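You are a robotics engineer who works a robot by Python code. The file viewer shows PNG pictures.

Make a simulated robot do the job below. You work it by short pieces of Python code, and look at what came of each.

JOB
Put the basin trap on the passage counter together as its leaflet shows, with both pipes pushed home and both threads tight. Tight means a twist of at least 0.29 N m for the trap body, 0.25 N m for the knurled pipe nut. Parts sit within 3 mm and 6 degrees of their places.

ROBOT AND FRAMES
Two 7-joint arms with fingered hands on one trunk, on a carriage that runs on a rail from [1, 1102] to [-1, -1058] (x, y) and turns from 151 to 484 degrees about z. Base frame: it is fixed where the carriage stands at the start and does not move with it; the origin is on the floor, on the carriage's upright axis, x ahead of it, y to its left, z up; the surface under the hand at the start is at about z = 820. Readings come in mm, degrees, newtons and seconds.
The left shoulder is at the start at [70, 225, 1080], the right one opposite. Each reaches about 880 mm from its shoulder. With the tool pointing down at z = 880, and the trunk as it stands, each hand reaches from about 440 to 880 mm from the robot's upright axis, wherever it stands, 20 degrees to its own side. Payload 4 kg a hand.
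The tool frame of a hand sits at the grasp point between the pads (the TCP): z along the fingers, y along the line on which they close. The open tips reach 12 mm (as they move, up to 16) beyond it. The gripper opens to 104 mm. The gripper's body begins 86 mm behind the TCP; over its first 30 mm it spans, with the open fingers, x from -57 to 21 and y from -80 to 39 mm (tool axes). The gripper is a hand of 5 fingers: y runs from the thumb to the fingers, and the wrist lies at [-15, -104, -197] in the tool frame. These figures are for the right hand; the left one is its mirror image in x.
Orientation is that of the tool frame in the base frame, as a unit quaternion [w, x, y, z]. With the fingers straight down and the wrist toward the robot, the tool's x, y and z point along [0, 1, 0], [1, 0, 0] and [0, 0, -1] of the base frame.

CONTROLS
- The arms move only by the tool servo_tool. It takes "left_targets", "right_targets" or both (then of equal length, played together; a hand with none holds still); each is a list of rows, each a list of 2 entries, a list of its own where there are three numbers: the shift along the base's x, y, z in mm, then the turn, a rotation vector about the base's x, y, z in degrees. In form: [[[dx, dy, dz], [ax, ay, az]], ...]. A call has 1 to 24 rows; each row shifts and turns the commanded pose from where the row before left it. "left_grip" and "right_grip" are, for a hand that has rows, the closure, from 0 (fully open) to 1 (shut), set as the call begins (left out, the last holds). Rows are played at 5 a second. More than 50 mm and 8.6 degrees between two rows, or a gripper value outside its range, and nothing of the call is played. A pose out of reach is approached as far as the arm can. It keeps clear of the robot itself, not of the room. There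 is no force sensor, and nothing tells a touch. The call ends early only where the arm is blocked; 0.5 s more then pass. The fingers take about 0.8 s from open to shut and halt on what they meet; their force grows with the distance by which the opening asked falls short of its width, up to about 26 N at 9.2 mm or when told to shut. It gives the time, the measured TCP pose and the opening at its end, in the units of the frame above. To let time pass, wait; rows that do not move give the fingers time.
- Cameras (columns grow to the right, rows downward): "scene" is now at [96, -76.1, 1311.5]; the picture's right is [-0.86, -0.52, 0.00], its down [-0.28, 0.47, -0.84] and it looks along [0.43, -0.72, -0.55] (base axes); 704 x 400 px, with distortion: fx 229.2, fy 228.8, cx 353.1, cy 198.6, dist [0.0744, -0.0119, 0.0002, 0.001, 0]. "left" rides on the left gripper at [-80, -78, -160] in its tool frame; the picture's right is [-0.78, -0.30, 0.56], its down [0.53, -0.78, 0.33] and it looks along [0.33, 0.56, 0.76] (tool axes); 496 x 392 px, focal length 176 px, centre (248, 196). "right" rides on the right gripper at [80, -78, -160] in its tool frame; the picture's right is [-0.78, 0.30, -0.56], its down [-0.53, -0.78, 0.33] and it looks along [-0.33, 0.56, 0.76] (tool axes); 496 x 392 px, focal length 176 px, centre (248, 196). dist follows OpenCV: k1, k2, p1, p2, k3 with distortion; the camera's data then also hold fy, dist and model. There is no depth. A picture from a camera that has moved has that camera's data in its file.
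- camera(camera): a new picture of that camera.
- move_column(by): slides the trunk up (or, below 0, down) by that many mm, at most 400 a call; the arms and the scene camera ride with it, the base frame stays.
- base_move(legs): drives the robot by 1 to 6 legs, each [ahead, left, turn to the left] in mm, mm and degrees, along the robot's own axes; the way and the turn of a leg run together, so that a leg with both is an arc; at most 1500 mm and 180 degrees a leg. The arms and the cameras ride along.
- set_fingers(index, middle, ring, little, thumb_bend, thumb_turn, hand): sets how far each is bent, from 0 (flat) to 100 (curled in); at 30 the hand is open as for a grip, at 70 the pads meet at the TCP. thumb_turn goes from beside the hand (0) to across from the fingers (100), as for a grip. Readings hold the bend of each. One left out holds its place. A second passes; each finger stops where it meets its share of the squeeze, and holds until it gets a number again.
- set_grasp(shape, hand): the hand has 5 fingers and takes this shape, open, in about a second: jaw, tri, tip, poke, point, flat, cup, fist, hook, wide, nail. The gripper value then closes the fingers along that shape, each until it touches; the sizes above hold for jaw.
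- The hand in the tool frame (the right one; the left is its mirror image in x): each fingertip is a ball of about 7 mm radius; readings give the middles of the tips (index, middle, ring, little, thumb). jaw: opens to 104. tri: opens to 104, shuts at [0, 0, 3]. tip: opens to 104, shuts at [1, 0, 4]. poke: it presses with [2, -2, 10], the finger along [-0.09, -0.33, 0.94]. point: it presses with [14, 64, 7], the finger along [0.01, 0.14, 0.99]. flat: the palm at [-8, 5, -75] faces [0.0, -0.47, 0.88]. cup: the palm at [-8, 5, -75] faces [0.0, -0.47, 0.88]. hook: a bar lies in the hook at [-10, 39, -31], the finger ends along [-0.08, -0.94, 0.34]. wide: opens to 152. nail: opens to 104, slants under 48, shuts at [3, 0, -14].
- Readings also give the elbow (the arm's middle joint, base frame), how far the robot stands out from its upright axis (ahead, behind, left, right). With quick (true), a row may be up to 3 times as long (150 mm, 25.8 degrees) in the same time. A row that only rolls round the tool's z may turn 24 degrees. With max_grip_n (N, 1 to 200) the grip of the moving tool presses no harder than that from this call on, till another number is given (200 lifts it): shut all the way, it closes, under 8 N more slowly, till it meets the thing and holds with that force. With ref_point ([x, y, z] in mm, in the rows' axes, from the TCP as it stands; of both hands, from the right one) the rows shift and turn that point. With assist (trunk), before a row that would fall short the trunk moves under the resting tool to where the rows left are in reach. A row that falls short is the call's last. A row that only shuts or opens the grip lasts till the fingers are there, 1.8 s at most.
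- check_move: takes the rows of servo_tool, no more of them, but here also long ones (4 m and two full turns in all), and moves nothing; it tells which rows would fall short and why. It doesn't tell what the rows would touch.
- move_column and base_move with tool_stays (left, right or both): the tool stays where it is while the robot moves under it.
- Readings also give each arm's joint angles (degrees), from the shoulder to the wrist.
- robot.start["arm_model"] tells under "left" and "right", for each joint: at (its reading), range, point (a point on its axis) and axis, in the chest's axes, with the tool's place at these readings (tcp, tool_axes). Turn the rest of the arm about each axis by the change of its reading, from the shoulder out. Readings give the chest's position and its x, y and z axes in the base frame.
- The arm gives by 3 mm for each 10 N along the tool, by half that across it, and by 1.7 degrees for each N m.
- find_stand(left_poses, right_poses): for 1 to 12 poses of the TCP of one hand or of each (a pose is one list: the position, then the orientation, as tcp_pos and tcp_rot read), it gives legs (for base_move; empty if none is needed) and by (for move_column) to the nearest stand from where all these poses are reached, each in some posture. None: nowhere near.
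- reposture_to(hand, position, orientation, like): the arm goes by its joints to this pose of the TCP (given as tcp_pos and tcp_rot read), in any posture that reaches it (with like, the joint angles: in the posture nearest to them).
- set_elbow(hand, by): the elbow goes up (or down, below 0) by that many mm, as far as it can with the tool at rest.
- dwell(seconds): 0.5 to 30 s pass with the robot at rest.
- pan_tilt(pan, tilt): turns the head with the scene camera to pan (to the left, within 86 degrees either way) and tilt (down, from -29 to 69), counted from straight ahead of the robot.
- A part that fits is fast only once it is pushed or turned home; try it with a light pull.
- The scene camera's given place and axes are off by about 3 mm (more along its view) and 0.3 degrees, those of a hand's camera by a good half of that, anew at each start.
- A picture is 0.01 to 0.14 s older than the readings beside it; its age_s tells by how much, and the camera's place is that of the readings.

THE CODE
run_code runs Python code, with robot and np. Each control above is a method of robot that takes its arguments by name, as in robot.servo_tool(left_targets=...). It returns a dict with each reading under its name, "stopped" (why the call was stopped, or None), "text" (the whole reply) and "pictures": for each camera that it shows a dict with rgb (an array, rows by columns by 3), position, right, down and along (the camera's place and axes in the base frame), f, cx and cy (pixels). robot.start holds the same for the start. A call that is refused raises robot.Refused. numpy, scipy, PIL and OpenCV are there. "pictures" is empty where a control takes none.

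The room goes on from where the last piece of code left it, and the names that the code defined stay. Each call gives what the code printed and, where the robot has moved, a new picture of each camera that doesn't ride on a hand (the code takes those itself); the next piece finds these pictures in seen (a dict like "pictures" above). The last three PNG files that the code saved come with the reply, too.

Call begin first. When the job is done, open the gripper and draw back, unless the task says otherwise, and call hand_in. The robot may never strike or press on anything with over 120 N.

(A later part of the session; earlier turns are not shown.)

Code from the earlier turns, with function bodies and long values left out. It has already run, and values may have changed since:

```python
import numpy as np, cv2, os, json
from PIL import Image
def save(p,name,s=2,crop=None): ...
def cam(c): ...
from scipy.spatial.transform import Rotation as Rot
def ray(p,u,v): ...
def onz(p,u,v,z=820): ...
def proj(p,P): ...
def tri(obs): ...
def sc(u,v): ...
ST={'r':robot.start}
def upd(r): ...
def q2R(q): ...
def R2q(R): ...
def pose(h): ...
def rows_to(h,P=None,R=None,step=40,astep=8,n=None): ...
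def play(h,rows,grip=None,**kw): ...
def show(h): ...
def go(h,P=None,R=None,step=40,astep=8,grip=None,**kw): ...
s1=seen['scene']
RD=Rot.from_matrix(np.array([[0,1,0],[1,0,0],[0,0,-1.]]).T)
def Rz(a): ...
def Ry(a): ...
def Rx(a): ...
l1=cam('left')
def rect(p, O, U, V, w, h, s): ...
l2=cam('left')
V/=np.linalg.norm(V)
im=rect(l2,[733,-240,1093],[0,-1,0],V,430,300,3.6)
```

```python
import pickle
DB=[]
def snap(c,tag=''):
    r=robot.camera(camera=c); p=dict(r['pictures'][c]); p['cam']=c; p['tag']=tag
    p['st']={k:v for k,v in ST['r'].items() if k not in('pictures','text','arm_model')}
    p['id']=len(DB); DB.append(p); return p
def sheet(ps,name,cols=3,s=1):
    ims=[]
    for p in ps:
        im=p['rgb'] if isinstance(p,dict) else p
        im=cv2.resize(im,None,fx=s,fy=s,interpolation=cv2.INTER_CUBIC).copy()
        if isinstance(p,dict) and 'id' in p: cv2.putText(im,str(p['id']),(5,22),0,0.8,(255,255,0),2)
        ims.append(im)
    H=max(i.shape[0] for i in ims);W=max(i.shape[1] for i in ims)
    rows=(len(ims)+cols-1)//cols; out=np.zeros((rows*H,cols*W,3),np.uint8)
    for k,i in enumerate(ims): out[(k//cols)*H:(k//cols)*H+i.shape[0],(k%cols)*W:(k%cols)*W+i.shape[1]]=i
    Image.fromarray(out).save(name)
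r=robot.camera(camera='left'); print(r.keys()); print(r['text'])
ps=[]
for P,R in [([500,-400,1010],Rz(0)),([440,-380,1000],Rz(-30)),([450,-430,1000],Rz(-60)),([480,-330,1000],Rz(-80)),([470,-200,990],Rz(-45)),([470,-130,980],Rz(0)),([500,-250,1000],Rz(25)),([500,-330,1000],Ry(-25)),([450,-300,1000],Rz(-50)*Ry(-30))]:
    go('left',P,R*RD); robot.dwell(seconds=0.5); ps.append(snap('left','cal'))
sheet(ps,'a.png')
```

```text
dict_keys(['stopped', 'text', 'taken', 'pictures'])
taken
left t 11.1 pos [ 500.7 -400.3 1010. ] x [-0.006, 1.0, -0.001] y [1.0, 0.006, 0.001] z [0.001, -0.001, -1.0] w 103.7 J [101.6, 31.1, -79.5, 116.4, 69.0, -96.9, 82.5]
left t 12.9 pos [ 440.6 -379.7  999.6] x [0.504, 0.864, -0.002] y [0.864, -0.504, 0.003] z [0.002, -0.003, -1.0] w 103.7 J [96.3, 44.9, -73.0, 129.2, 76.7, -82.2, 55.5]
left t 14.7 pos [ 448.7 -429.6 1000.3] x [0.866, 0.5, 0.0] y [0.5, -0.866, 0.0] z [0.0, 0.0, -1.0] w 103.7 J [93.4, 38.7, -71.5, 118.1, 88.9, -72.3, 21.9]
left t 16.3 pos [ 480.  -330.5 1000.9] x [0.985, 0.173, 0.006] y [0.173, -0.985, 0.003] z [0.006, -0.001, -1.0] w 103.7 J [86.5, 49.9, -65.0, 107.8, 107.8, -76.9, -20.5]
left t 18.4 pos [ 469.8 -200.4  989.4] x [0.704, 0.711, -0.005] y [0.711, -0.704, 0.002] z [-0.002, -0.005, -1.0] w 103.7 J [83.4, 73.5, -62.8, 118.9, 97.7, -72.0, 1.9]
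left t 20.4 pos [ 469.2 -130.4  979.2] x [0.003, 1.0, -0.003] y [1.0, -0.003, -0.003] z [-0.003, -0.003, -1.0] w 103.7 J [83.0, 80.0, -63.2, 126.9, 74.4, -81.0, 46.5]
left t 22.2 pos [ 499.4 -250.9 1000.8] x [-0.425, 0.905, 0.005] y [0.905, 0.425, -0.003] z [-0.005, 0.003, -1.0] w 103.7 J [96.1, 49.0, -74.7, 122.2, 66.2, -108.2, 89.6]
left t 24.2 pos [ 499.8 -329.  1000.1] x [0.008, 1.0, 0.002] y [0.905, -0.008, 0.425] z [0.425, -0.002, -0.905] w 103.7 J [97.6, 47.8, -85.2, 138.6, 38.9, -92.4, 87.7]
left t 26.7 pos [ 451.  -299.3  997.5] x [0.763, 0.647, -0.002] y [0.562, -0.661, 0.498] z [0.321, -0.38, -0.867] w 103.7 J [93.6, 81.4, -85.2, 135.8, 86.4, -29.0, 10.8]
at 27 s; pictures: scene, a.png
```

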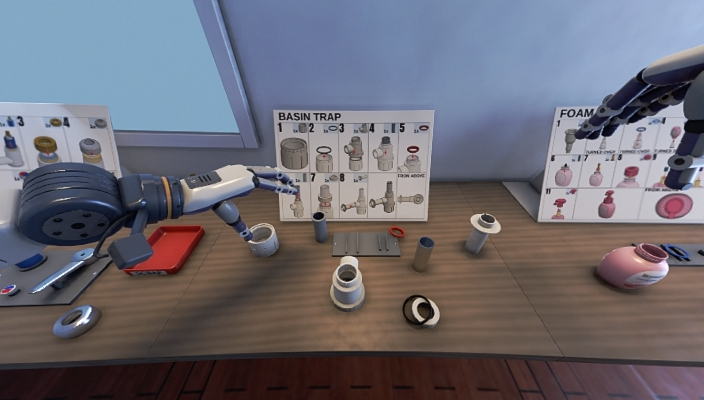

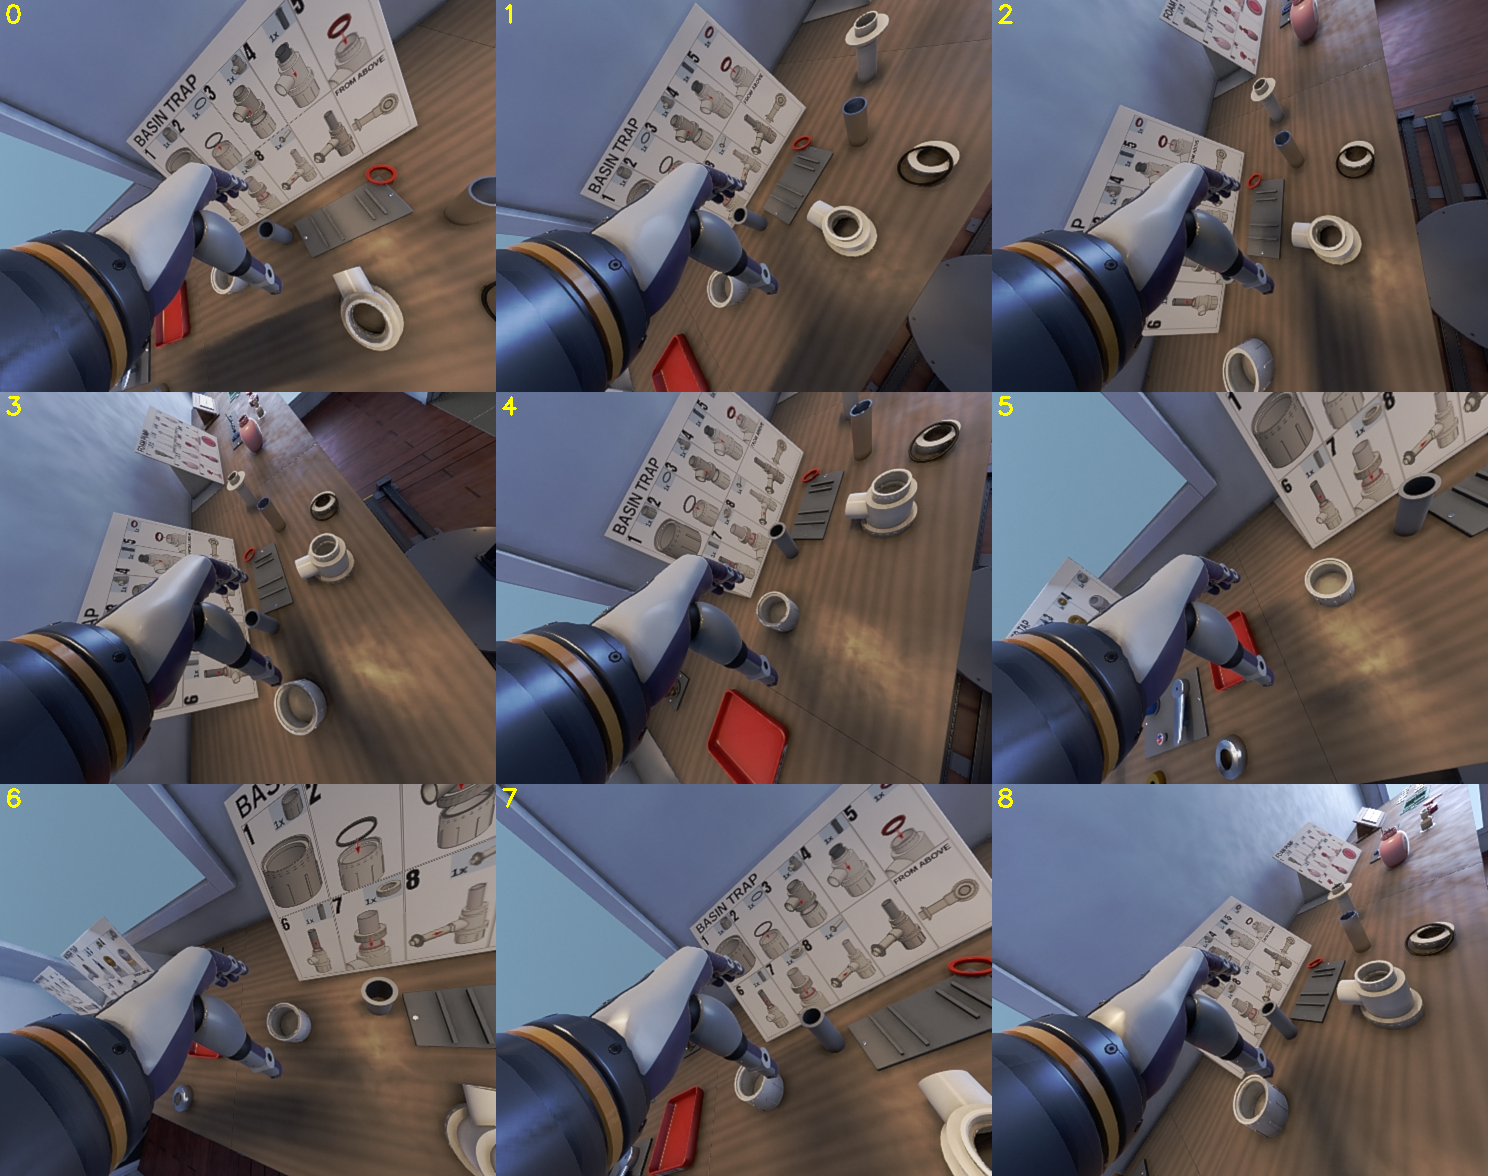

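```python
def dw(s=0.5): return upd(robot.dwell(seconds=s))
go('left',[430,-100,1050],Rz(-50)*Ry(-30)*RD)
ps=[]
dw(); ps.append(snap('scene','cal'))
for P,R in [([480,-700,1060],Rz(0)),([500,-600,1010],Rz(0)),([440,-560,1000],Rz(30)),([450,-500,1000],Rz(60)),([480,-600,1010],Rz(80)),([470,-740,1020],Rz(45)),([420,-740,1010],Rz(0)),([500,-640,1010],Rz(-25)),([500,-570,1010],Ry(-25)),([450,-640,1010],Rz(50)*Ry(-30))]:
    go('right',P,R*RD); dw(); ps.append(snap('right','cal'))
sheet(ps[2:],'a.png')
```

```text
left t 28.9 pos [ 430.6  -99.5 1053.5] x [0.767, 0.642, -0.001] y [0.556, -0.664, 0.499] z [0.32, -0.383, -0.866] w 103.7 J [97.1, 102.0, -78.4, 114.4, 139.2, -54.1, -44.5]
right t 30.7 pos [ 478.5 -700.1 1060.1] x [0.003, 1.0, -0.001] y [1.0, -0.003, -0.001] z [-0.001, -0.001, -1.0] w 103.5 J [-14.2, 131.0, 33.7, 121.6, 100.2, -57.1, 57.1]
right t 32.5 pos [ 501.8 -599.7 1010.5] x [-0.001, 1.0, -0.004] y [1.0, 0.001, -0.001] z [-0.001, -0.004, -1.0] w 103.5 J [-36.8, 140.6, 53.2, 121.0, 87.5, -61.1, 78.0]
right t 34.3 pos [ 440.8 -561.4  999.5] x [-0.494, 0.87, 0.0] y [0.87, 0.494, 0.0] z [0.0, 0.0, -1.0] w 103.5 J [-38.7, 134.0, 58.0, 129.5, 91.8, -50.6, 53.8]
right t 36.1 pos [ 449.9 -499.7 1000.4] x [-0.868, 0.497, 0.002] y [0.497, 0.868, 0.001] z [-0.001, 0.002, -1.0] w 103.5 J [-51.3, 139.2, 67.8, 118.5, 109.5, -44.9, 13.3]
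right t 37.7 pos [ 478.4 -601.3 1009.1] x [-0.984, 0.177, 0.001] y [0.177, 0.984, 0.006] z [0.001, 0.006, -1.0] w 103.5 J [-54.8, 127.7, 67.2, 106.5, 132.5, -58.4, -36.1]
right t 39.7 pos [ 470.7 -739.5 1018.8] x [-0.705, 0.709, 0.007] y [0.709, 0.705, 0.001] z [-0.004, 0.006, -1.0] w 103.5 J [-38.0, 106.6, 55.6, 113.9, 114.0, -62.4, -8.1]
right t 41.8 pos [ 420.5 -740.7 1012.4] x [-0.003, 1.0, -0.004] y [1.0, 0.003, 0.004] z [0.004, -0.004, -1.0] w 103.5 J [-28.1, 103.7, 53.2, 135.2, 84.9, -77.0, 57.4]
right t 43.6 pos [ 499.1 -638.4 1009.5] x [0.424, 0.906, 0.006] y [0.906, -0.424, -0.001] z [0.001, 0.006, -1.0] w 103.5 J [-38.9, 140.8, 55.3, 120.7, 86.2, -77.1, 99.2]
right t 45.7 pos [ 500.  -571.1 1007.6] x [-0.004, 1.0, -0.007] y [0.905, 0.007, 0.425] z [0.425, -0.004, -0.905] w 103.5 J [-43.6, 142.1, 57.2, 137.2, 48.6, -72.7, 109.1]
right t 48.1 pos [ 450.5 -640.9 1011.9] x [-0.76, 0.65, -0.003] y [0.561, 0.659, 0.501] z [0.327, 0.38, -0.865] w 103.5 J [-21.7, 98.8, 29.6, 133.3, 107.1, -23.0, -6.6]
at 49 s; pictures: scene, a.png
```

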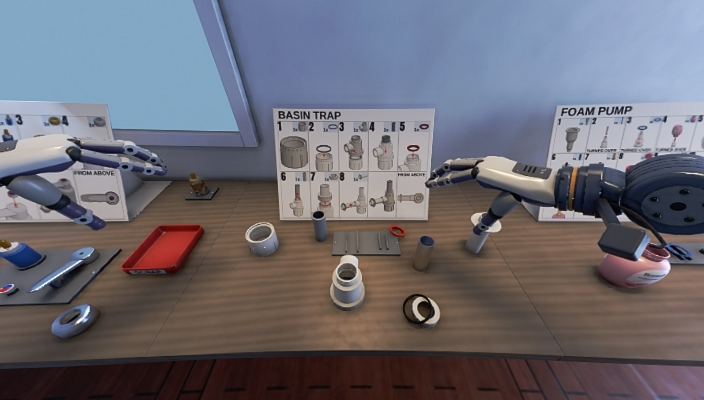

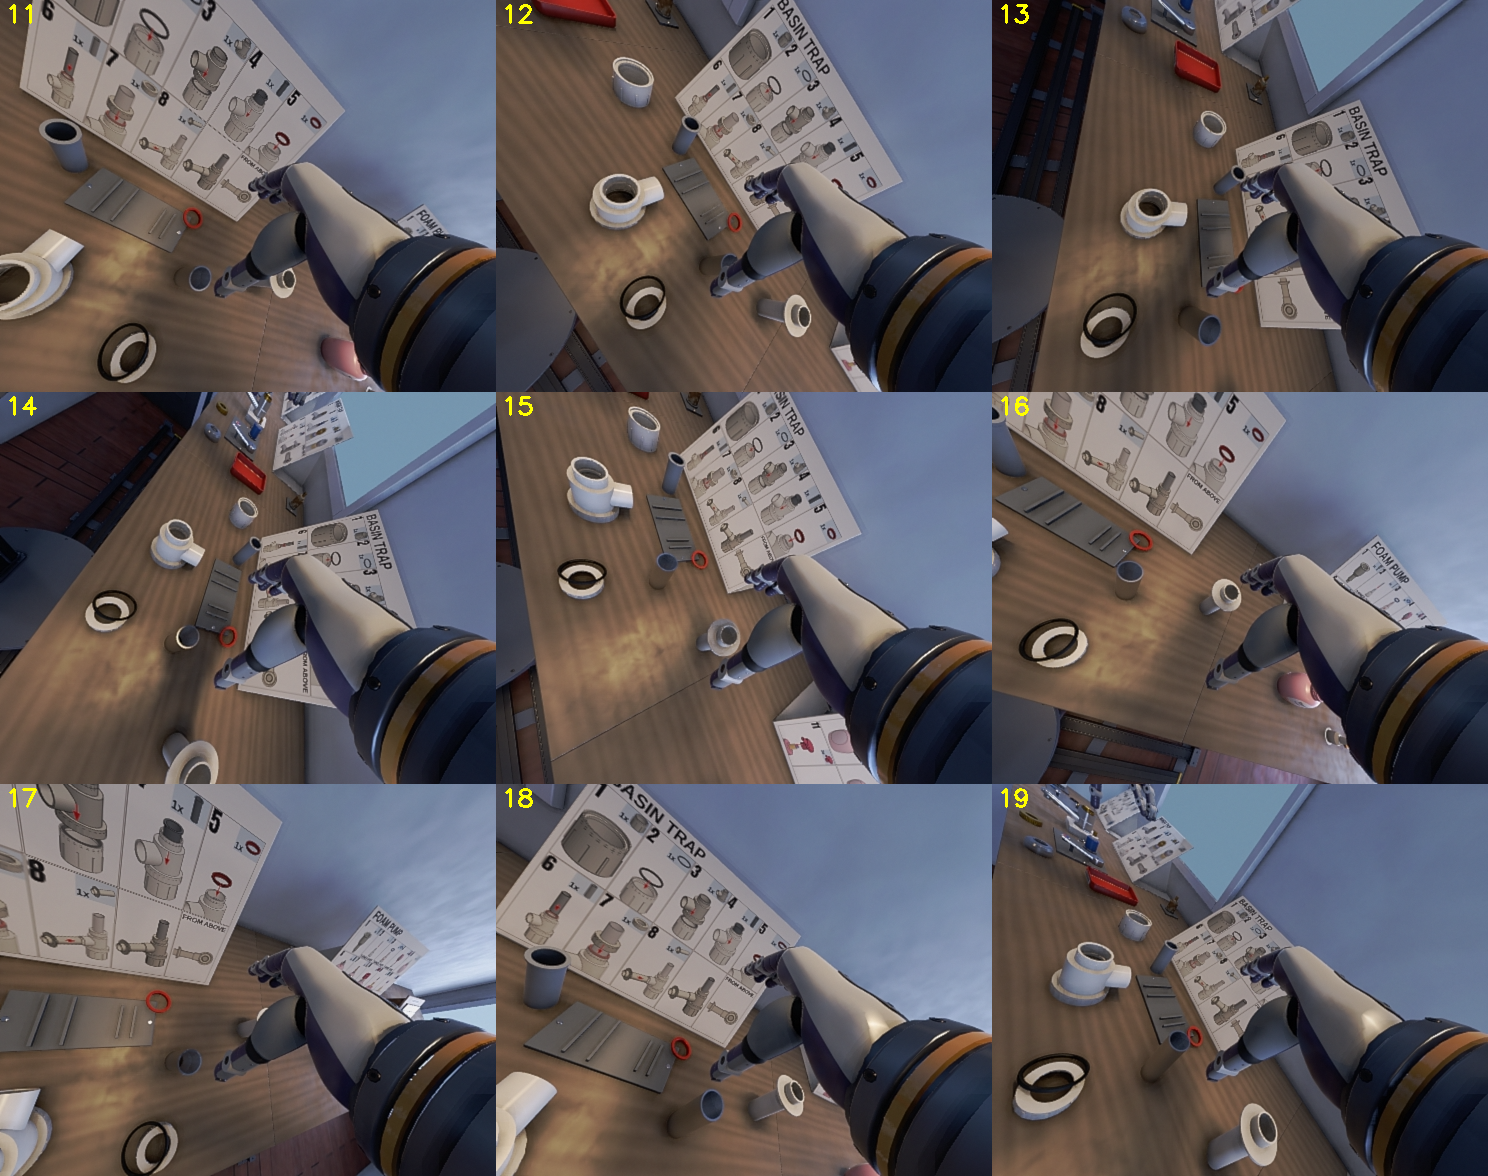

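```python
from scipy.optimize import least_squares
from scipy import sparse
def handmask(p):
    m=np.full(p['rgb'].shape[:2],255,np.uint8)
    if p['cam']=='scene': return m
    poly=np.array([(0,240),(90,222),(190,155),(215,158),(255,178),(255,205),(235,215),(262,255),(290,280),(285,300),(255,298),(195,268),(165,320),(150,392),(0,392)])
    if p['cam']=='right': poly[:,0]=496-poly[:,0]
    cv2.fillPoly(m,[poly.astype(np.int32)],0); return m
LO=np.array([733,-240,1093.]);LU=np.array([0,-1.,0]);LV=V.copy();LS=1.5
def rectm(p,O,U,Vv,w,h,s):
    a,b=np.meshgrid((np.arange(int(w*s))+.5)/s,(np.arange(int(h*s))+.5)/s)
    P=np.array(O,float)+a.reshape(-1,1)*U+b.reshape(-1,1)*Vv
    uv=proj(p,P).astype(np.float32).reshape(a.shape+(2,))
    g=cv2.cvtColor(p['rgb'],cv2.COLOR_RGB2GRAY).astype(np.float32)
    front=((P-p['position'])@p['along']>20).reshape(a.shape)
    im=cv2.remap(g,uv[...,0],uv[...,1],cv2.INTER_CUBIC); m=(cv2.remap(handmask(p),uv[...,0],uv[...,1],cv2.INTER_LINEAR)>250)&front
    return im,m
RS=[rectm(p,LO,LU,LV,430,300,LS) for p in DB]
stack=np.array([np.where(m,im/np.percentile(im[m],70) if m.sum()>100 else np.nan,np.nan) for im,m in RS])
ref=np.nan_to_num(np.nanmedian(stack,0),nan=1).astype(np.float32)
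Image.fromarray(np.clip(ref*200,0,255).astype(np.uint8)).resize((1290,900)).save('a.png')
```

```text
at 49 s; pictures: a.png
```

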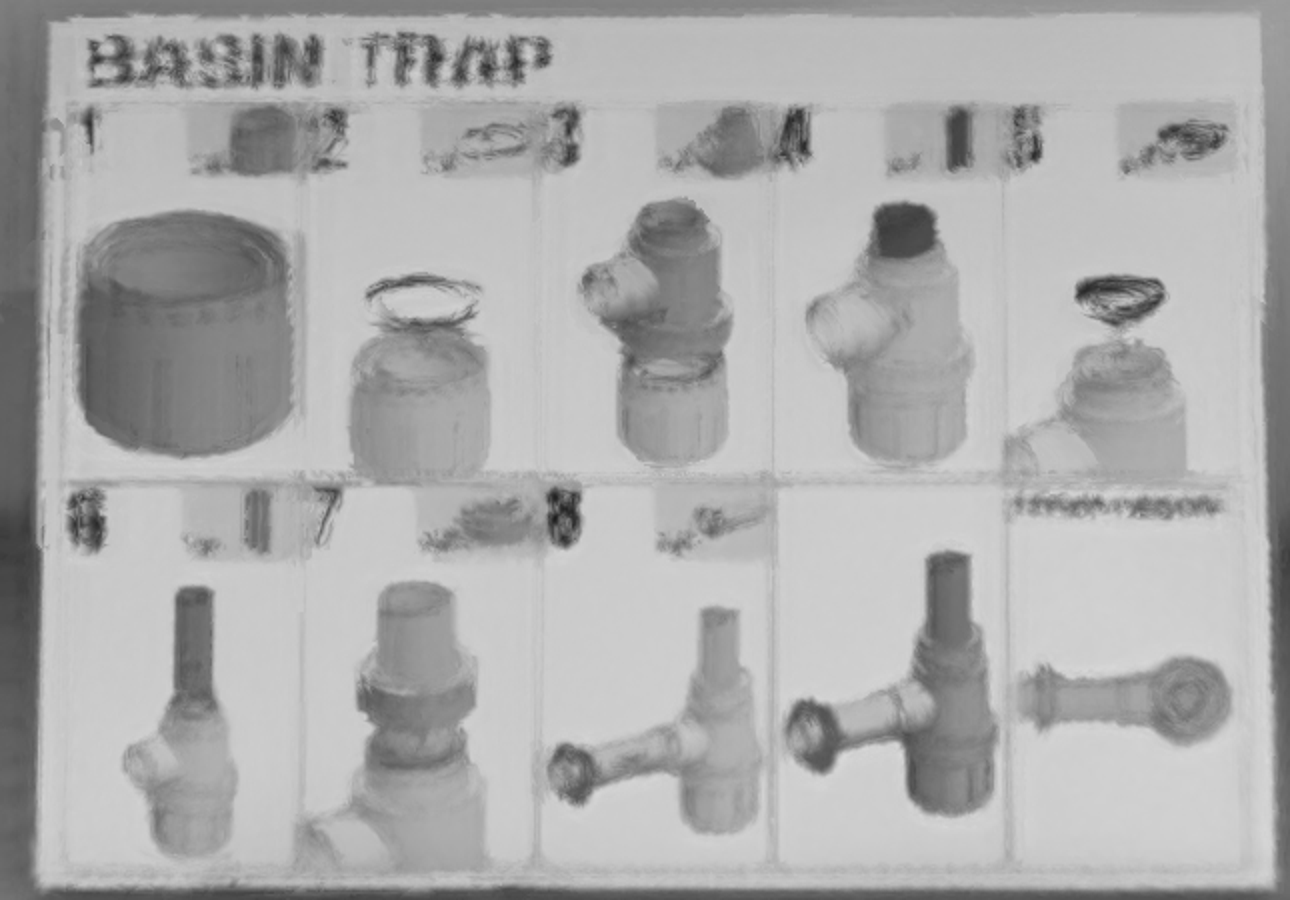

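```python
CAL={c:np.zeros(6) for c in('left','right','scene')}   # rotvec deg (cam frame), translation mm (cam frame)
CF={c:0. for c in CAL}
def corr(p,x=None,e=None):
    q=dict(p); raw=p.get('raw',p)
    B=np.stack([raw['right'],raw['down'],raw['along']],1).astype(float)
    u,_,vt=np.linalg.svd(B);B=u@vt
    x=CAL[p['cam']] if x is None else x
    if e is not None: x=x+e
    B2=B@Rot.from_rotvec(x[:3],degrees=True).as_matrix()
    q['raw']={k:raw[k] for k in('right','down','along','position')}
    q['position']=np.array(raw['position'],float)+B@x[3:]; q['right'],q['down'],q['along']=B2[:,0],B2[:,1],B2[:,2]
    return q
def match_plane(ps,O,U,Vv,w,h,s,half,srch,thr=0.85,nk=120):
    RS=[rectm(p,O,U,Vv,w,h,s) for p in ps]
    RS=[(cv2.GaussianBlur(im,(0,0),1.0),m) for im,m in RS]
    stack=np.array([np.where(m,im/np.percentile(im[m],70) if m.sum()>100 else np.nan,np.nan) for im,m in RS])
    ref=np.nan_to_num(np.nanmedian(stack,0),nan=1).astype(np.float32)
    k=cv2.goodFeaturesToTrack(cv2.GaussianBlur(ref,(0,0),2),nk,0.02,half,blockSize=half)[:,0].astype(int)
    tr=[]
    H,W=ref.shape
    for a,b in k:
        if a<half+srch or b<half+srch or a>=W-half-srch or b>=H-half-srch: continue
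        P=O+(a+.5)/s*U+(b+.5)/s*Vv
        ok=[i for i,(im,m) in enumerate(RS) if m[b-half-srch:b+half+srch+1,a-half-srch:a+half+srch+1].all()]
        if len(ok)<3: continue
        def res(i):
            uv=proj(ps[i],[P,P+U,P+Vv]); return np.linalg.svd(uv[1:]-uv[0])[1][1]
        i0=max(ok,key=res); T=RS[i0][0][b-half:b+half+1,a-half:a+half+1]
        o=[]
        for i in ok:
            c=cv2.matchTemplate(RS[i][0][b-half-srch:b+half+srch+1,a-half-srch:a+half+srch+1],T,cv2.TM_CCOEFF_NORMED)
            y,x=np.unravel_index(c.argmax(),c.shape)
            if c.max()<thr or min(x,y)==0 or max(x,y)==2*srch: continue
            dx=.5*(c[y,x-1]-c[y,x+1])/(c[y,x-1]-2*c[y,x]+c[y,x+1]);dy=.5*(c[y-1,x]-c[y+1,x])/(c[y-1,x]-2*c[y,x]+c[y+1,x])
            Q=P+(x+dx-srch)/s*U+(y+dy-srch)/s*Vv
            o.append((i,proj(ps[i],Q)[0]))
        if len(o)>=3: tr.append((P,o))
    return tr,ref
def ba(ps,tr,pp=(0.06,0.35)):
    cs=['left','right','scene'];n=len(ps);m=len(tr)
    oi=np.array([i for P,o in tr for i,uv in o]);oj=np.array([j for j,(P,o) in enumerate(tr) for _ in o]);ouv=np.array([uv for P,o in tr for i,uv in o])
    x0=np.concatenate([CAL[c] for c in cs]+[np.zeros(6*n)]+[P for P,o in tr])
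    sg=np.concatenate([[.2]*3+[2]*3]*2+[[.35]*3+[3.5]*3]+[[pp[0]]*3+[pp[1]]*3]*n)
    def f(x):
        X=x[18+6*n:].reshape(-1,3);r=np.zeros((len(oi),2))
        for i,p in enumerate(ps):
            k=oi==i
            if k.any():
                c=cs.index(p['cam']); r[k]=proj(corr(p,x[6*c:6*c+6],x[18+6*i:24+6*i]),X[oj[k]])-ouv[k]
        r=r/0.2; r=r/(1+(r**2).sum(1,keepdims=True)/4)**.25
        return np.concatenate([r.ravel(),x[:18+6*n]/sg])
    S=sparse.lil_matrix((2*len(oi)+18+6*n,len(x0)),dtype=int)
    for k,(i,j) in enumerate(zip(oi,oj)):
        c=cs.index(ps[i]['cam'])
        S[2*k:2*k+2,6*c:6*c+6]=1;S[2*k:2*k+2,18+6*i:24+6*i]=1;S[2*k:2*k+2,18+6*n+3*j:21+6*n+3*j]=1
    for k in range(18+6*n): S[2*len(oi)+k,k]=1
    from scipy.optimize._numdiff import approx_derivative,group_columns
    S=S.tocsc();g=group_columns(S);x=x0.copy()
    for it in range(12):
        r=f(x);J=approx_derivative(f,x,abs_step=1e-4,method='2-point',sparsity=(S,g))
        Hh=(J.T@J).toarray();dx=np.linalg.solve(Hh+1e-6*np.eye(len(x)),-J.T@r);x+=dx
        if np.abs(dx[:18]).max()<2e-3: break
    print('obs',len(oi),'pts',m,'rms px',np.sqrt((f(x)[:2*len(oi)]**2).mean())*.2,'it',it)
    sd=np.sqrt(np.diag(np.linalg.inv(Hh)))
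    for k,c in enumerate(cs): print(c,x[6*k:6*k+6],'+-',sd[6*k:6*k+6])
    E=x[18:18+6*n].reshape(-1,6);print('pose resid rms',np.sqrt((E**2).mean(0)))
    return {c:x[6*k:6*k+6] for k,c in enumerate(cs)},E,x[18+6*n:].reshape(-1,3)
import warnings; warnings.filterwarnings('ignore')
ps=[corr(p) for p in DB]
tr,ref=match_plane(ps,LO,LU,LV,430,300,LS,14,14,0.8)
C,E,X=ba(ps,tr)
c0=np.median(X,0);u,sv,vt=np.linalg.svd(X-X.mean(0));print(X.mean(0),vt,sv/np.sqrt(len(X)))
```

```text
obs 1081 pts 107 rms px 0.10137581266228919 it 11
left [-0.03  0.05 -0.05 -0.43  2.2  -3.24] +- [0.05 0.04 0.05 0.39 0.38 0.45]
right [ 0.14 -0.1   0.11  0.71  2.42  0.84] +- [0.05 0.04 0.04 0.4  0.37 0.45]
scene [-0.13  0.06 -0.19 -1.56  4.03 -0.62] +- [0.17 0.14 0.08 1.47 1.8  0.73]
pose resid rms [0.06 0.05 0.04 0.33 0.33 0.32]
[ 681.45 -449.53  970.91] [[ 0.02  1.    0.04]
 [-0.5   0.04 -0.86]
 [ 0.87  0.   -0.5 ]] [111.06  84.39   0.85]
at 49 s; pictures: none, as the robot has not moved
```

```python
CAL.update(C)
nrm=vt[2]*np.sign(vt[2][0]);cen=X.mean(0)
LU=np.cross(nrm,[0,0,1.]);LU/=np.linalg.norm(LU); 
if LU[1]>0: LU=-LU
LV=np.cross(nrm,LU); 
if LV[2]>0: LV=-LV
LO=np.array([733,-240,1093.]);LO=LO-nrm*((LO-cen)@nrm)
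ps=[corr(p,e=E[i]) for i,p in enumerate(DB)]
tr,ref=match_plane(ps,LO,LU,LV,430,300,LS,12,5,0.88,150)
Image.fromarray(np.clip(ref*200,0,255).astype(np.uint8)).resize((1290,900)).save('a.png')
C,E,X=ba(ps,tr,(0.1,0.6)); CAL.update(C); print(E)
u,sv,vt=np.linalg.svd(X-X.mean(0));print(X.mean(0),vt,sv/np.sqrt(len(X)))
ps=[corr(p,e=E[i]) for i,p in enumerate(DB)]
TO=np.array([640,-100,830.]);TU=np.array([0,-1.,0]);TV=np.array([-1.,0,0])
tr2,ref2=match_plane(ps,TO,TU,TV,760,380,1.5,14,10,0.8,200)
Image.fromarray(np.clip(ref2*180,0,255).astype(np.uint8)).save('b.png')
for P,o in tr2:
    Y,e=tri([(ps[i],*uv) for i,uv in o])
    if len(o)>=6 and max(e)<1.0: print(Y,len(o),max(e))
```

```text
obs 1619 pts 142 rms px 0.05527128449163278 it 8
left [ 0.02  0.07 -0.09 -0.42  2.4  -3.17] +- [0.06 0.06 0.06 0.51 0.48 0.6 ]
right [ 0.12 -0.07  0.07  0.68  2.14  0.85] +- [0.06 0.06 0.06 0.52 0.47 0.6 ]
scene [-0.13  0.07 -0.21 -1.62  3.82 -0.57] +- [0.17 0.15 0.11 1.43 1.72 0.97]
pose resid rms [0.06 0.05 0.05 0.43 0.44 0.45]
[[-0.09  0.01 -0.    0.1   0.13  0.41]
 [ 0.01  0.08  0.1   0.11  0.11  0.86]
 [ 0.   -0.1  -0.01 -0.38  0.09 -0.11]
 [-0.01  0.04 -0.07  0.34  0.3  -0.34]
 [ 0.02  0.02  0.03 -0.09 -0.04 -0.27]
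 [ 0.12  0.07 -0.    0.46 -0.47 -0.44]
 [-0.04 -0.02 -0.03 -0.4  -0.01 -0.38]
 [ 0.03 -0.08 -0.09 -0.15 -0.18 -0.11]
 [-0.04  0.    0.05 -0.03  0.28  0.09]
 [-0.01  0.01 -0.02 -0.05  0.11 -0.02]
 [-0.03  0.05 -0.02  0.74  0.36  0.23]
 [-0.06 -0.04 -0.03 -0.78 -0.04  0.26]
 [-0.12  0.07  0.    0.9   1.16  0.28]
 [ 0.02 -0.04  0.08 -0.21  0.1   0.96]
 [ 0.02 -0.   -0.04 -0.24 -0.47  0.36]
 [-0.04 -0.03  0.03 -0.66  0.76 -0.25]
 [ 0.13  0.02 -0.02  0.4  -0.44 -0.53]
 [-0.02  0.01  0.03  0.19 -0.91 -0.98]
 [ 0.07 -0.04 -0.08  0.24  0.08 -0.3 ]
 [ 0.05 -0.02  0.06 -0.52 -0.4   0.05]]
[ 679.23 -444.22  967.  ] [[ 0.08  0.99  0.14]
 [ 0.5  -0.16  0.85]
 [-0.86  0.    0.5 ]] [108.01  83.39   0.11]
[ 321.15 -597.39  836.78] 8 0.9
[ 336.72 -574.79  836.05] 11 0.9
[ 514.19 -567.12  826.27] 9 0.8
[ 559.43 -587.89  823.17] 10 0.7
[ 564.84 -576.05  824.07] 12 0.9
at 49 s; pictures: a.png, b.png
```

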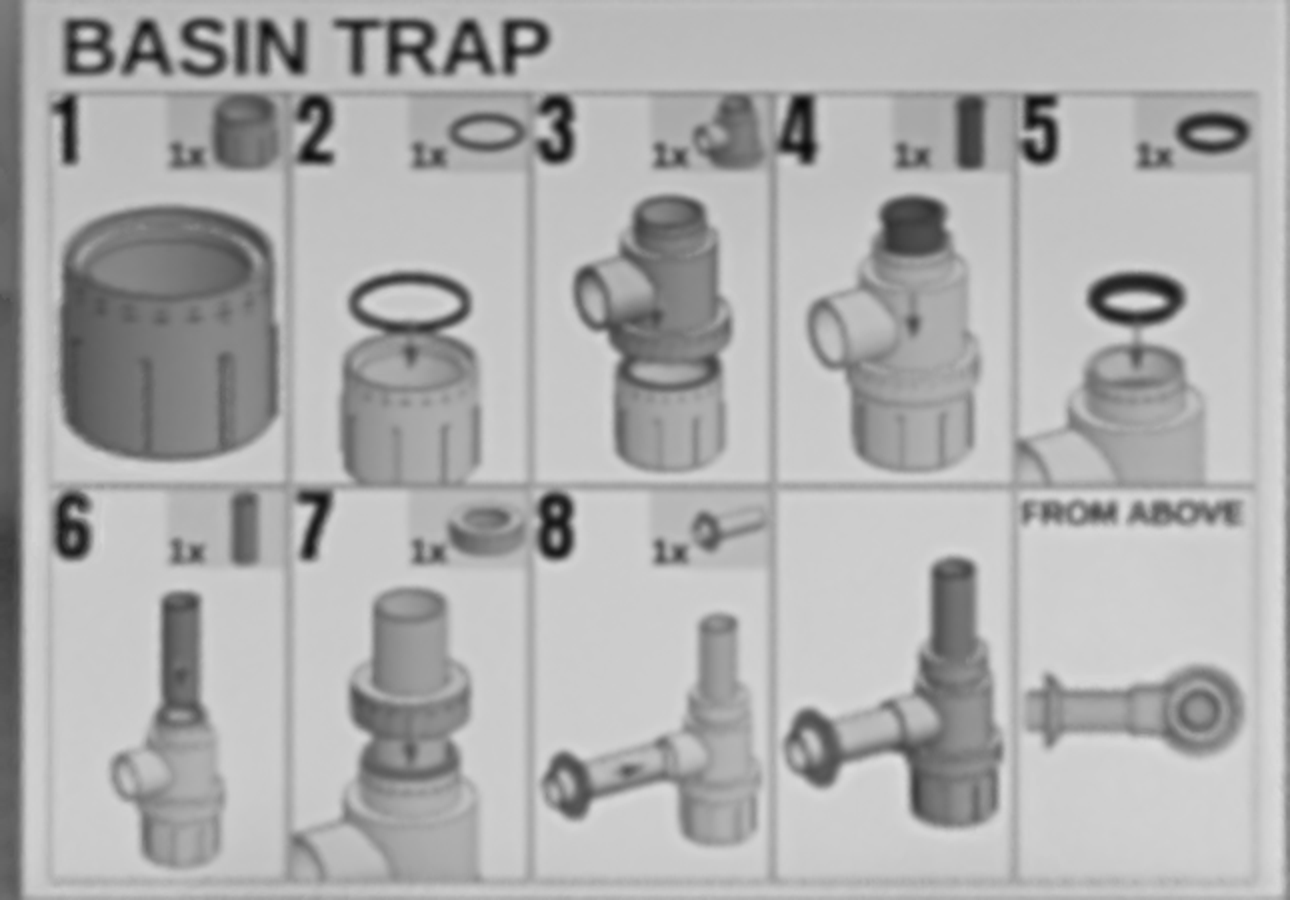

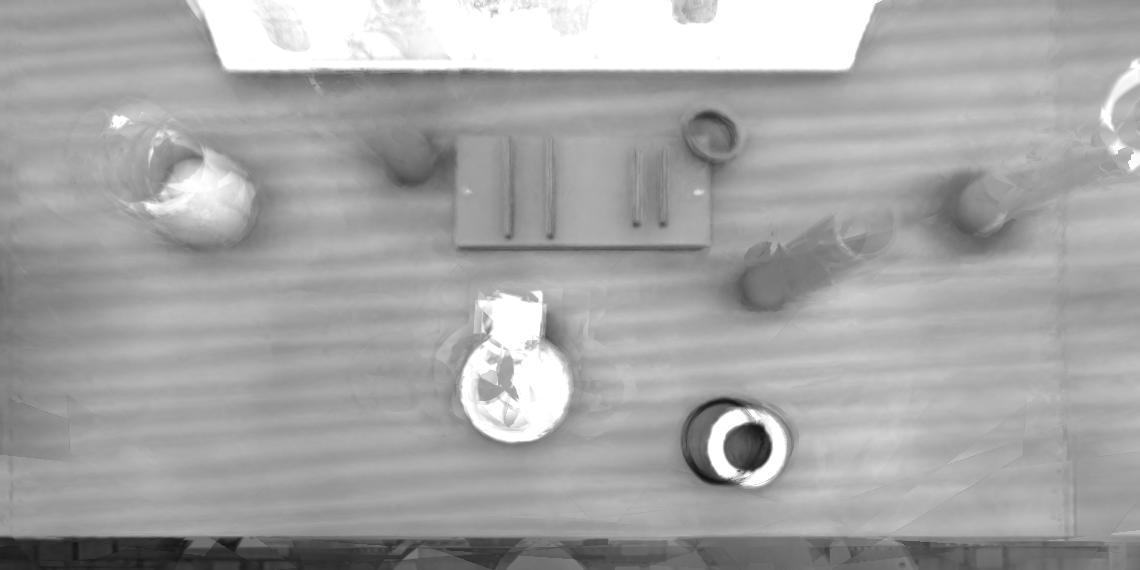

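```python
LX=X.copy(); LREF=ref.copy()
for i,p in enumerate(DB): p['e']=E[i]
def cp(p):
    if isinstance(p,(int,np.integer)): p=DB[p]
    return corr(p,e=p.get('e'))
def virt(p,C,half=50,px=440,up=(0,0,1)):
    p=cp(p) if not(isinstance(p,dict) and 'raw' in p) else p
    C=np.array(C,float);a=C-p['position'];d=np.linalg.norm(a);a/=d
    up=np.array(up,float)
    if abs(a@up)>0.985: up=np.array([1.,0,0])
    rt=np.cross(a,up);rt/=np.linalg.norm(rt);dn=np.cross(a,rt)
    s=px/2/half
    im=rect(p,C-rt*half-dn*half,rt,dn,2*half,2*half,s)
    return dict(rgb=im,position=p['position'],right=rt,down=dn,along=a,f=d*s,cx=px/2-.5,cy=px/2-.5,id=p['id'],cam=p['cam'],raw=None,dd=d)
def circ(C,r,n=(0,0,1),k=72):
    n=np.array(n,float);n/=np.linalg.norm(n)
    a=np.cross(n,[0,1.,0] if abs(n[1])<0.9 else [1.,0,0]);a/=np.linalg.norm(a);b=np.cross(n,a)
    t=np.arange(k)*2*np.pi/k
    return np.array(C,float)+r*(np.outer(np.cos(t),a)+np.outer(np.sin(t),b))
COLS=[(0,255,0),(255,0,255),(0,255,255),(255,255,0),(255,80,0),(80,120,255)]
def draw(v,circles,k=36):
    im=v['rgb'].copy()
    for j,c in enumerate(circles):
        P=circ(*c,k=k) if isinstance(c,tuple) else np.atleast_2d(c)
        for u,w in proj(v,P):
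            if abs(u)<5000 and abs(w)<5000: cv2.circle(im,(int(round(u*8)),int(round(w*8))),10,COLS[j%6],-1,cv2.LINE_AA,3)
    q=dict(v);q['rgb']=im;return q
def views(ids,C,half=50,circles=(),name='a.png',cols=3,px=480,gam=1.0):
    vs=[virt(i,C,half,px) for i in ids]
    if gam!=1:
        for v in vs: v['rgb']=(255*(v['rgb']/255.)**gam).astype(np.uint8)
    sheet([draw(v,circles) for v in vs],name,cols); return vs
vs=views([3,5,6,8,12,15],[502,-232,855],55)
vs=views([0,1,4,8,15,19],[379,-441,870],75,name='b.png')
vs=views([1,11,13,16,19,4],[342,-592,830],50,name='c.png')
```

```text
at 49 s; pictures: a.png, b.png, c.png
```

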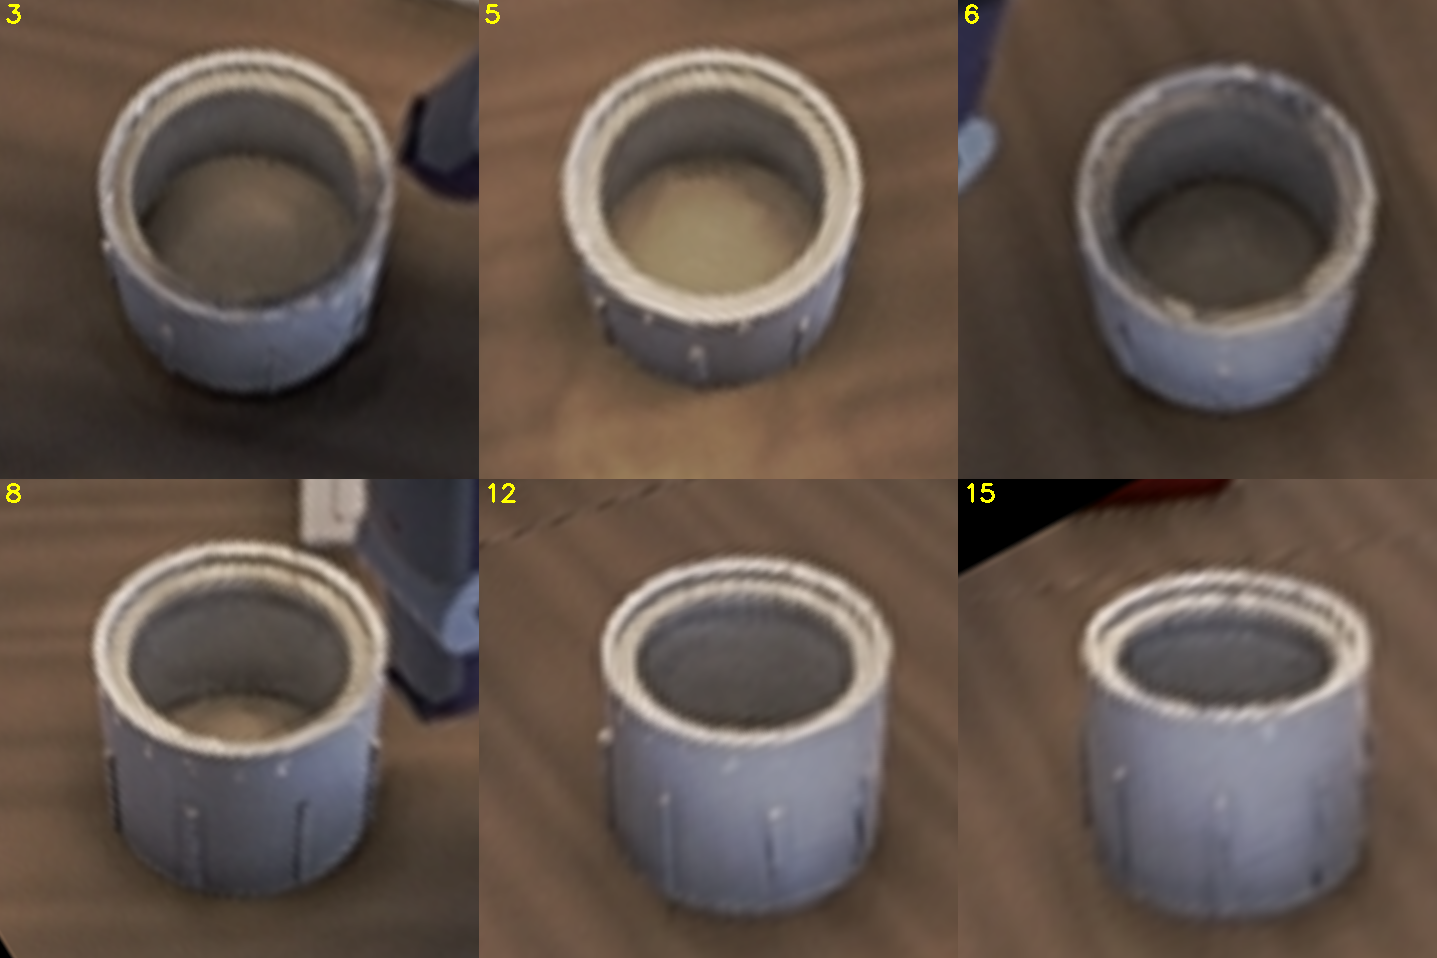

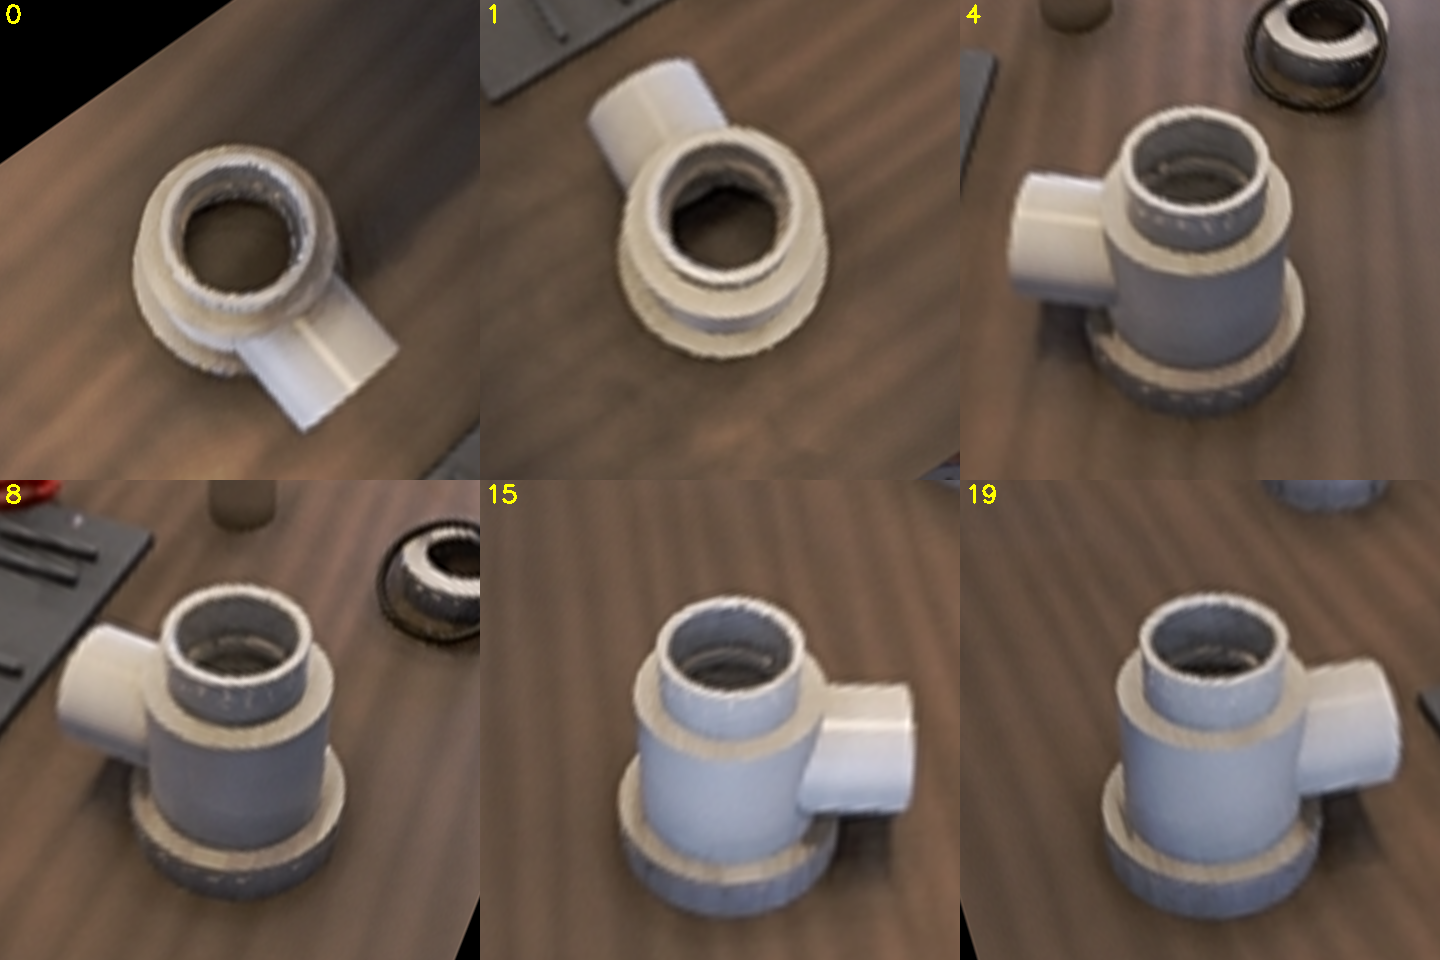

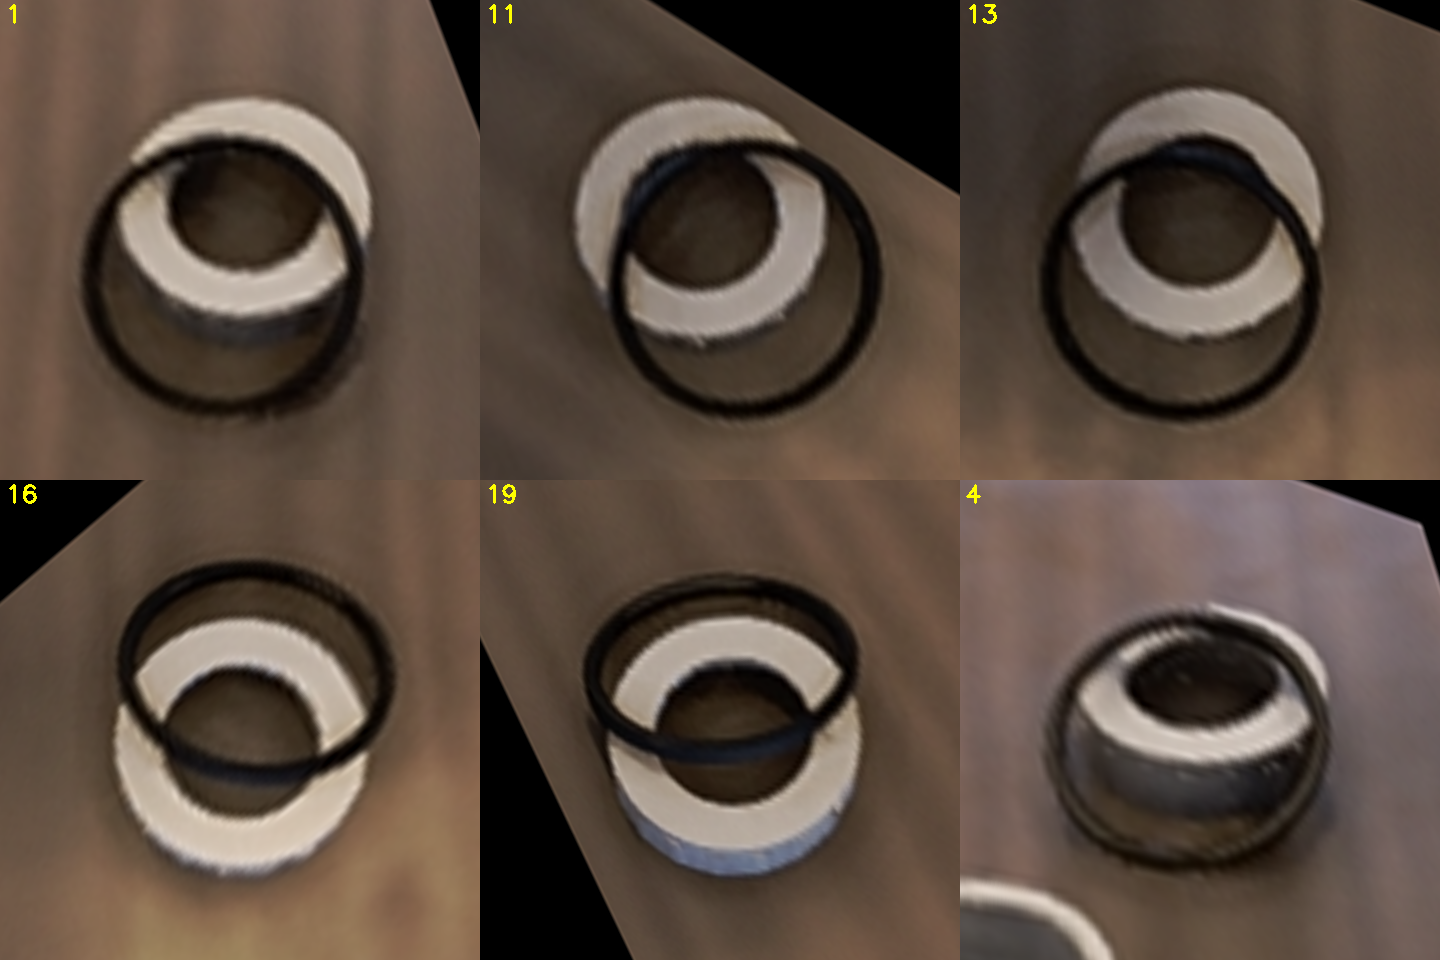

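```python
from scipy.ndimage import map_coordinates, gaussian_filter1d
def gray(p,ch=None):
    im=p['rgb'].astype(np.float32)
    if ch=='red': return im[...,0]-.5*(im[...,1]+im[...,2])
    if ch=='blue': return im[...,2]
    if ch=='br': return im[...,2]-im[...,0]
    return im.mean(2)
def edges(p,g,P,T,pol,w,ming=3,usemask=True):
    # P 3D points, T outward 3D direction, pol: -1 bright inside, +1 bright outside, 0 any,'dark','bright'
    uv=proj(p,P[0]);ua=proj(p,P[1]);uo=proj(p,P[0]+T*.1)
    t=ua-uv;t/=np.linalg.norm(t,axis=1,keepdims=True)+1e-12;nn=np.stack([t[:,1],-t[:,0]],1)
    nn*=np.sign(((uo-uv)*nn).sum(1))[:,None]
    s=np.arange(-w-1.5,w+1.51,0.125)
    Q=uv[:,None,:]+s[None,:,None]*nn[:,None,:]
    I=sum(map_coordinates(g,[Q[...,1]+k*t[:,1:2],Q[...,0]+k*t[:,0:1]],order=3,mode='nearest') for k in(-.7,0,.7))/3
    if pol in('dark','bright'):
        G=gaussian_filter1d(I,8,axis=1,order=2,mode='nearest')*64*(1 if pol=='dark' else -1)
    else:
        G=gaussian_filter1d(I,4,axis=1,order=1,mode='nearest')*8; G=np.abs(G) if pol==0 else G*pol
    G=G[:,12:-12];s=s[12:-12];k=G.argmax(1);m=G.max(1)
    H,W=g.shape
    ok=(k>0)&(k<len(s)-1)&(m>ming)&(uv[:,0]>3)&(uv[:,0]<W-4)&(uv[:,1]>3)&(uv[:,1]<H-4)&((P[0]-p['position'])@p['along']>10)
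    if usemask:
        hm=handmask(p);ok&=hm[np.clip(uv[:,1].astype(int),0,H-1),np.clip(uv[:,0].astype(int),0,W-1)]>0
    return uv+s[k][:,None]*nn,nn,m,ok
def basis(n):
    n=np.array(n,float);n/=np.linalg.norm(n)
    a=np.cross(n,[0,1.,0] if abs(n[1])<0.9 else [1.,0,0]);a/=np.linalg.norm(a);return a,np.cross(n,a),n
def fitmodel(ids,model,x0,ws=(3,2,1.5,1.2),K=48,ch=None,usemask=True,ming=3,prior=None,quiet=False):
    # model(x)-> list of (C,r,n,pol,arc) ; arc: None or (lo,hi) of cos(angle to camera side)
    ps=[cp(i) for i in ids];gs=[gray(p,ch) for p in ps];x=np.array(x0,float)
    th=np.arange(K)*2*np.pi/K
    def pts(c,dt=0):
        a,b,n=basis(c[2]);T=np.outer(np.cos(th+dt),a)+np.outer(np.sin(th+dt),b);return np.array(c[0])+c[1]*T,T
    for w in ws:
        obs=[]
        for ci,c in enumerate(model(x)):
            P,T=pts(c);P2,_=pts(c,.01)
            for p,g in zip(ps,gs):
                e,nn,m,ok=edges(p,g,(P,P2),T,c[3],w,ming,usemask)
                if c[4] is not None:
                    d=p['position']-c[0];n=basis(c[2])[2];d=d-n*(d@n);d/=np.linalg.norm(d);cs=T@d
                    ok&=(cs>=c[4][0])&(cs<=c[4][1])
                if len(c)>5: ok&=c[5](P,p)
                if ok.any(): obs.append((ci,p,np.where(ok)[0],e[ok],nn[ok],np.minimum(m[ok]/15,1)))
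        def f(x):
            M=[pts(c)[0] for c in model(x)]
            r=[((proj(p,M[ci][k])-e)*nn).sum(1)*wt for ci,p,k,e,nn,wt in obs]
            if prior is not None: r.append((x-np.array(x0))/np.array(prior)*.25)
            return np.concatenate(r)
        sol=least_squares(f,x,loss='cauchy',f_scale=0.25);x=sol.x
    r=f(x)
    if not quiet: print('fit',x,'n',len(r),'med',round(float(np.median(np.abs(r))),3),'inl',round(float((np.abs(r)<.4).mean()),2))
    return x
Z=(0,0,1)
FAR=(-1,0.2);NEAR=(0.25,1)
cupm=lambda x:[([x[0],x[1],x[2]],x[3],Z,-1,FAR),([x[0],x[1],x[4]],x[5],Z,1,(-1,0.3))]
xc=fitmodel([3,5,6,8,12,15,4,13,19,2],cupm,[503,-232,875,32.5,870,24.5])
cupm2=lambda x:[([xc[0],xc[1],x[0]],xc[3],Z,-1,NEAR)]
xb=fitmodel([3,5,6,8,12,15,4,13,19],cupm2,[820],ch='blue')
views([3,5,6,8,12,15],[502,-232,855],55,[(xc[:3],xc[3]),([xc[0],xc[1],xc[4]],xc[5]),([xc[0],xc[1],xb[0]],xc[3])])
bm=lambda x:[([x[0],x[1],x[2]],x[3],Z,-1,(-1,-0.3)),([x[0],x[1],x[2]],x[4],Z,1,None)]
xbd=fitmodel([0,1,2,3,4,8,12,13,14,15,19],bm,[380,-441,908,22,18.5])
views([0,1,4,8,15,19],[379,-441,870],75,[(xbd[:3],xbd[3]),(xbd[:3],xbd[4]),([*xbd[:2],890],30),([*xbd[:2],835],37),([*xbd[:2],820],37)],name='b.png')
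om=lambda x:[(x[:3],x[3],(x[4],x[5],1),'dark',None)]
xo=fitmodel([1,2,3,4,8,11,12,13,14,15,16,19],om,[344,-583,835,27.5,0,0.3],ws=(4,3,2,1.5))
nm=lambda x:[(x[:3],x[3],Z,-1,None),(x[:3],x[4],Z,1,None)]
xn=fitmodel([1,2,3,4,8,11,12,13,14,15,16,19],nm,[342,-599,837,26,16])
views([1,11,13,16,19,4],[342,-592,830],50,[(xo[:3],xo[3],(xo[4],xo[5],1)),(xn[:3],xn[3]),(xn[:3],xn[4]),([*xn[:2],820],xn[3])],name='c.png')
```

```text
fit [ 508.62 -231.78  874.51   32.14  869.17   25.07] n 503 med 0.177 inl 0.9
fit [820.94] n 150 med 0.175 inl 0.85
fit [ 381.44 -443.6   902.84   22.28   18.22] n 716 med 0.208 inl 0.68
fit [ 345.66 -581.35  833.48   27.09    0.14    0.49] n 556 med 0.263 inl 0.68
fit [ 342.22 -597.27  835.9    25.86   16.01] n 1022 med 0.212 inl 0.68
at 49 s; pictures: a.png, b.png, c.png
```

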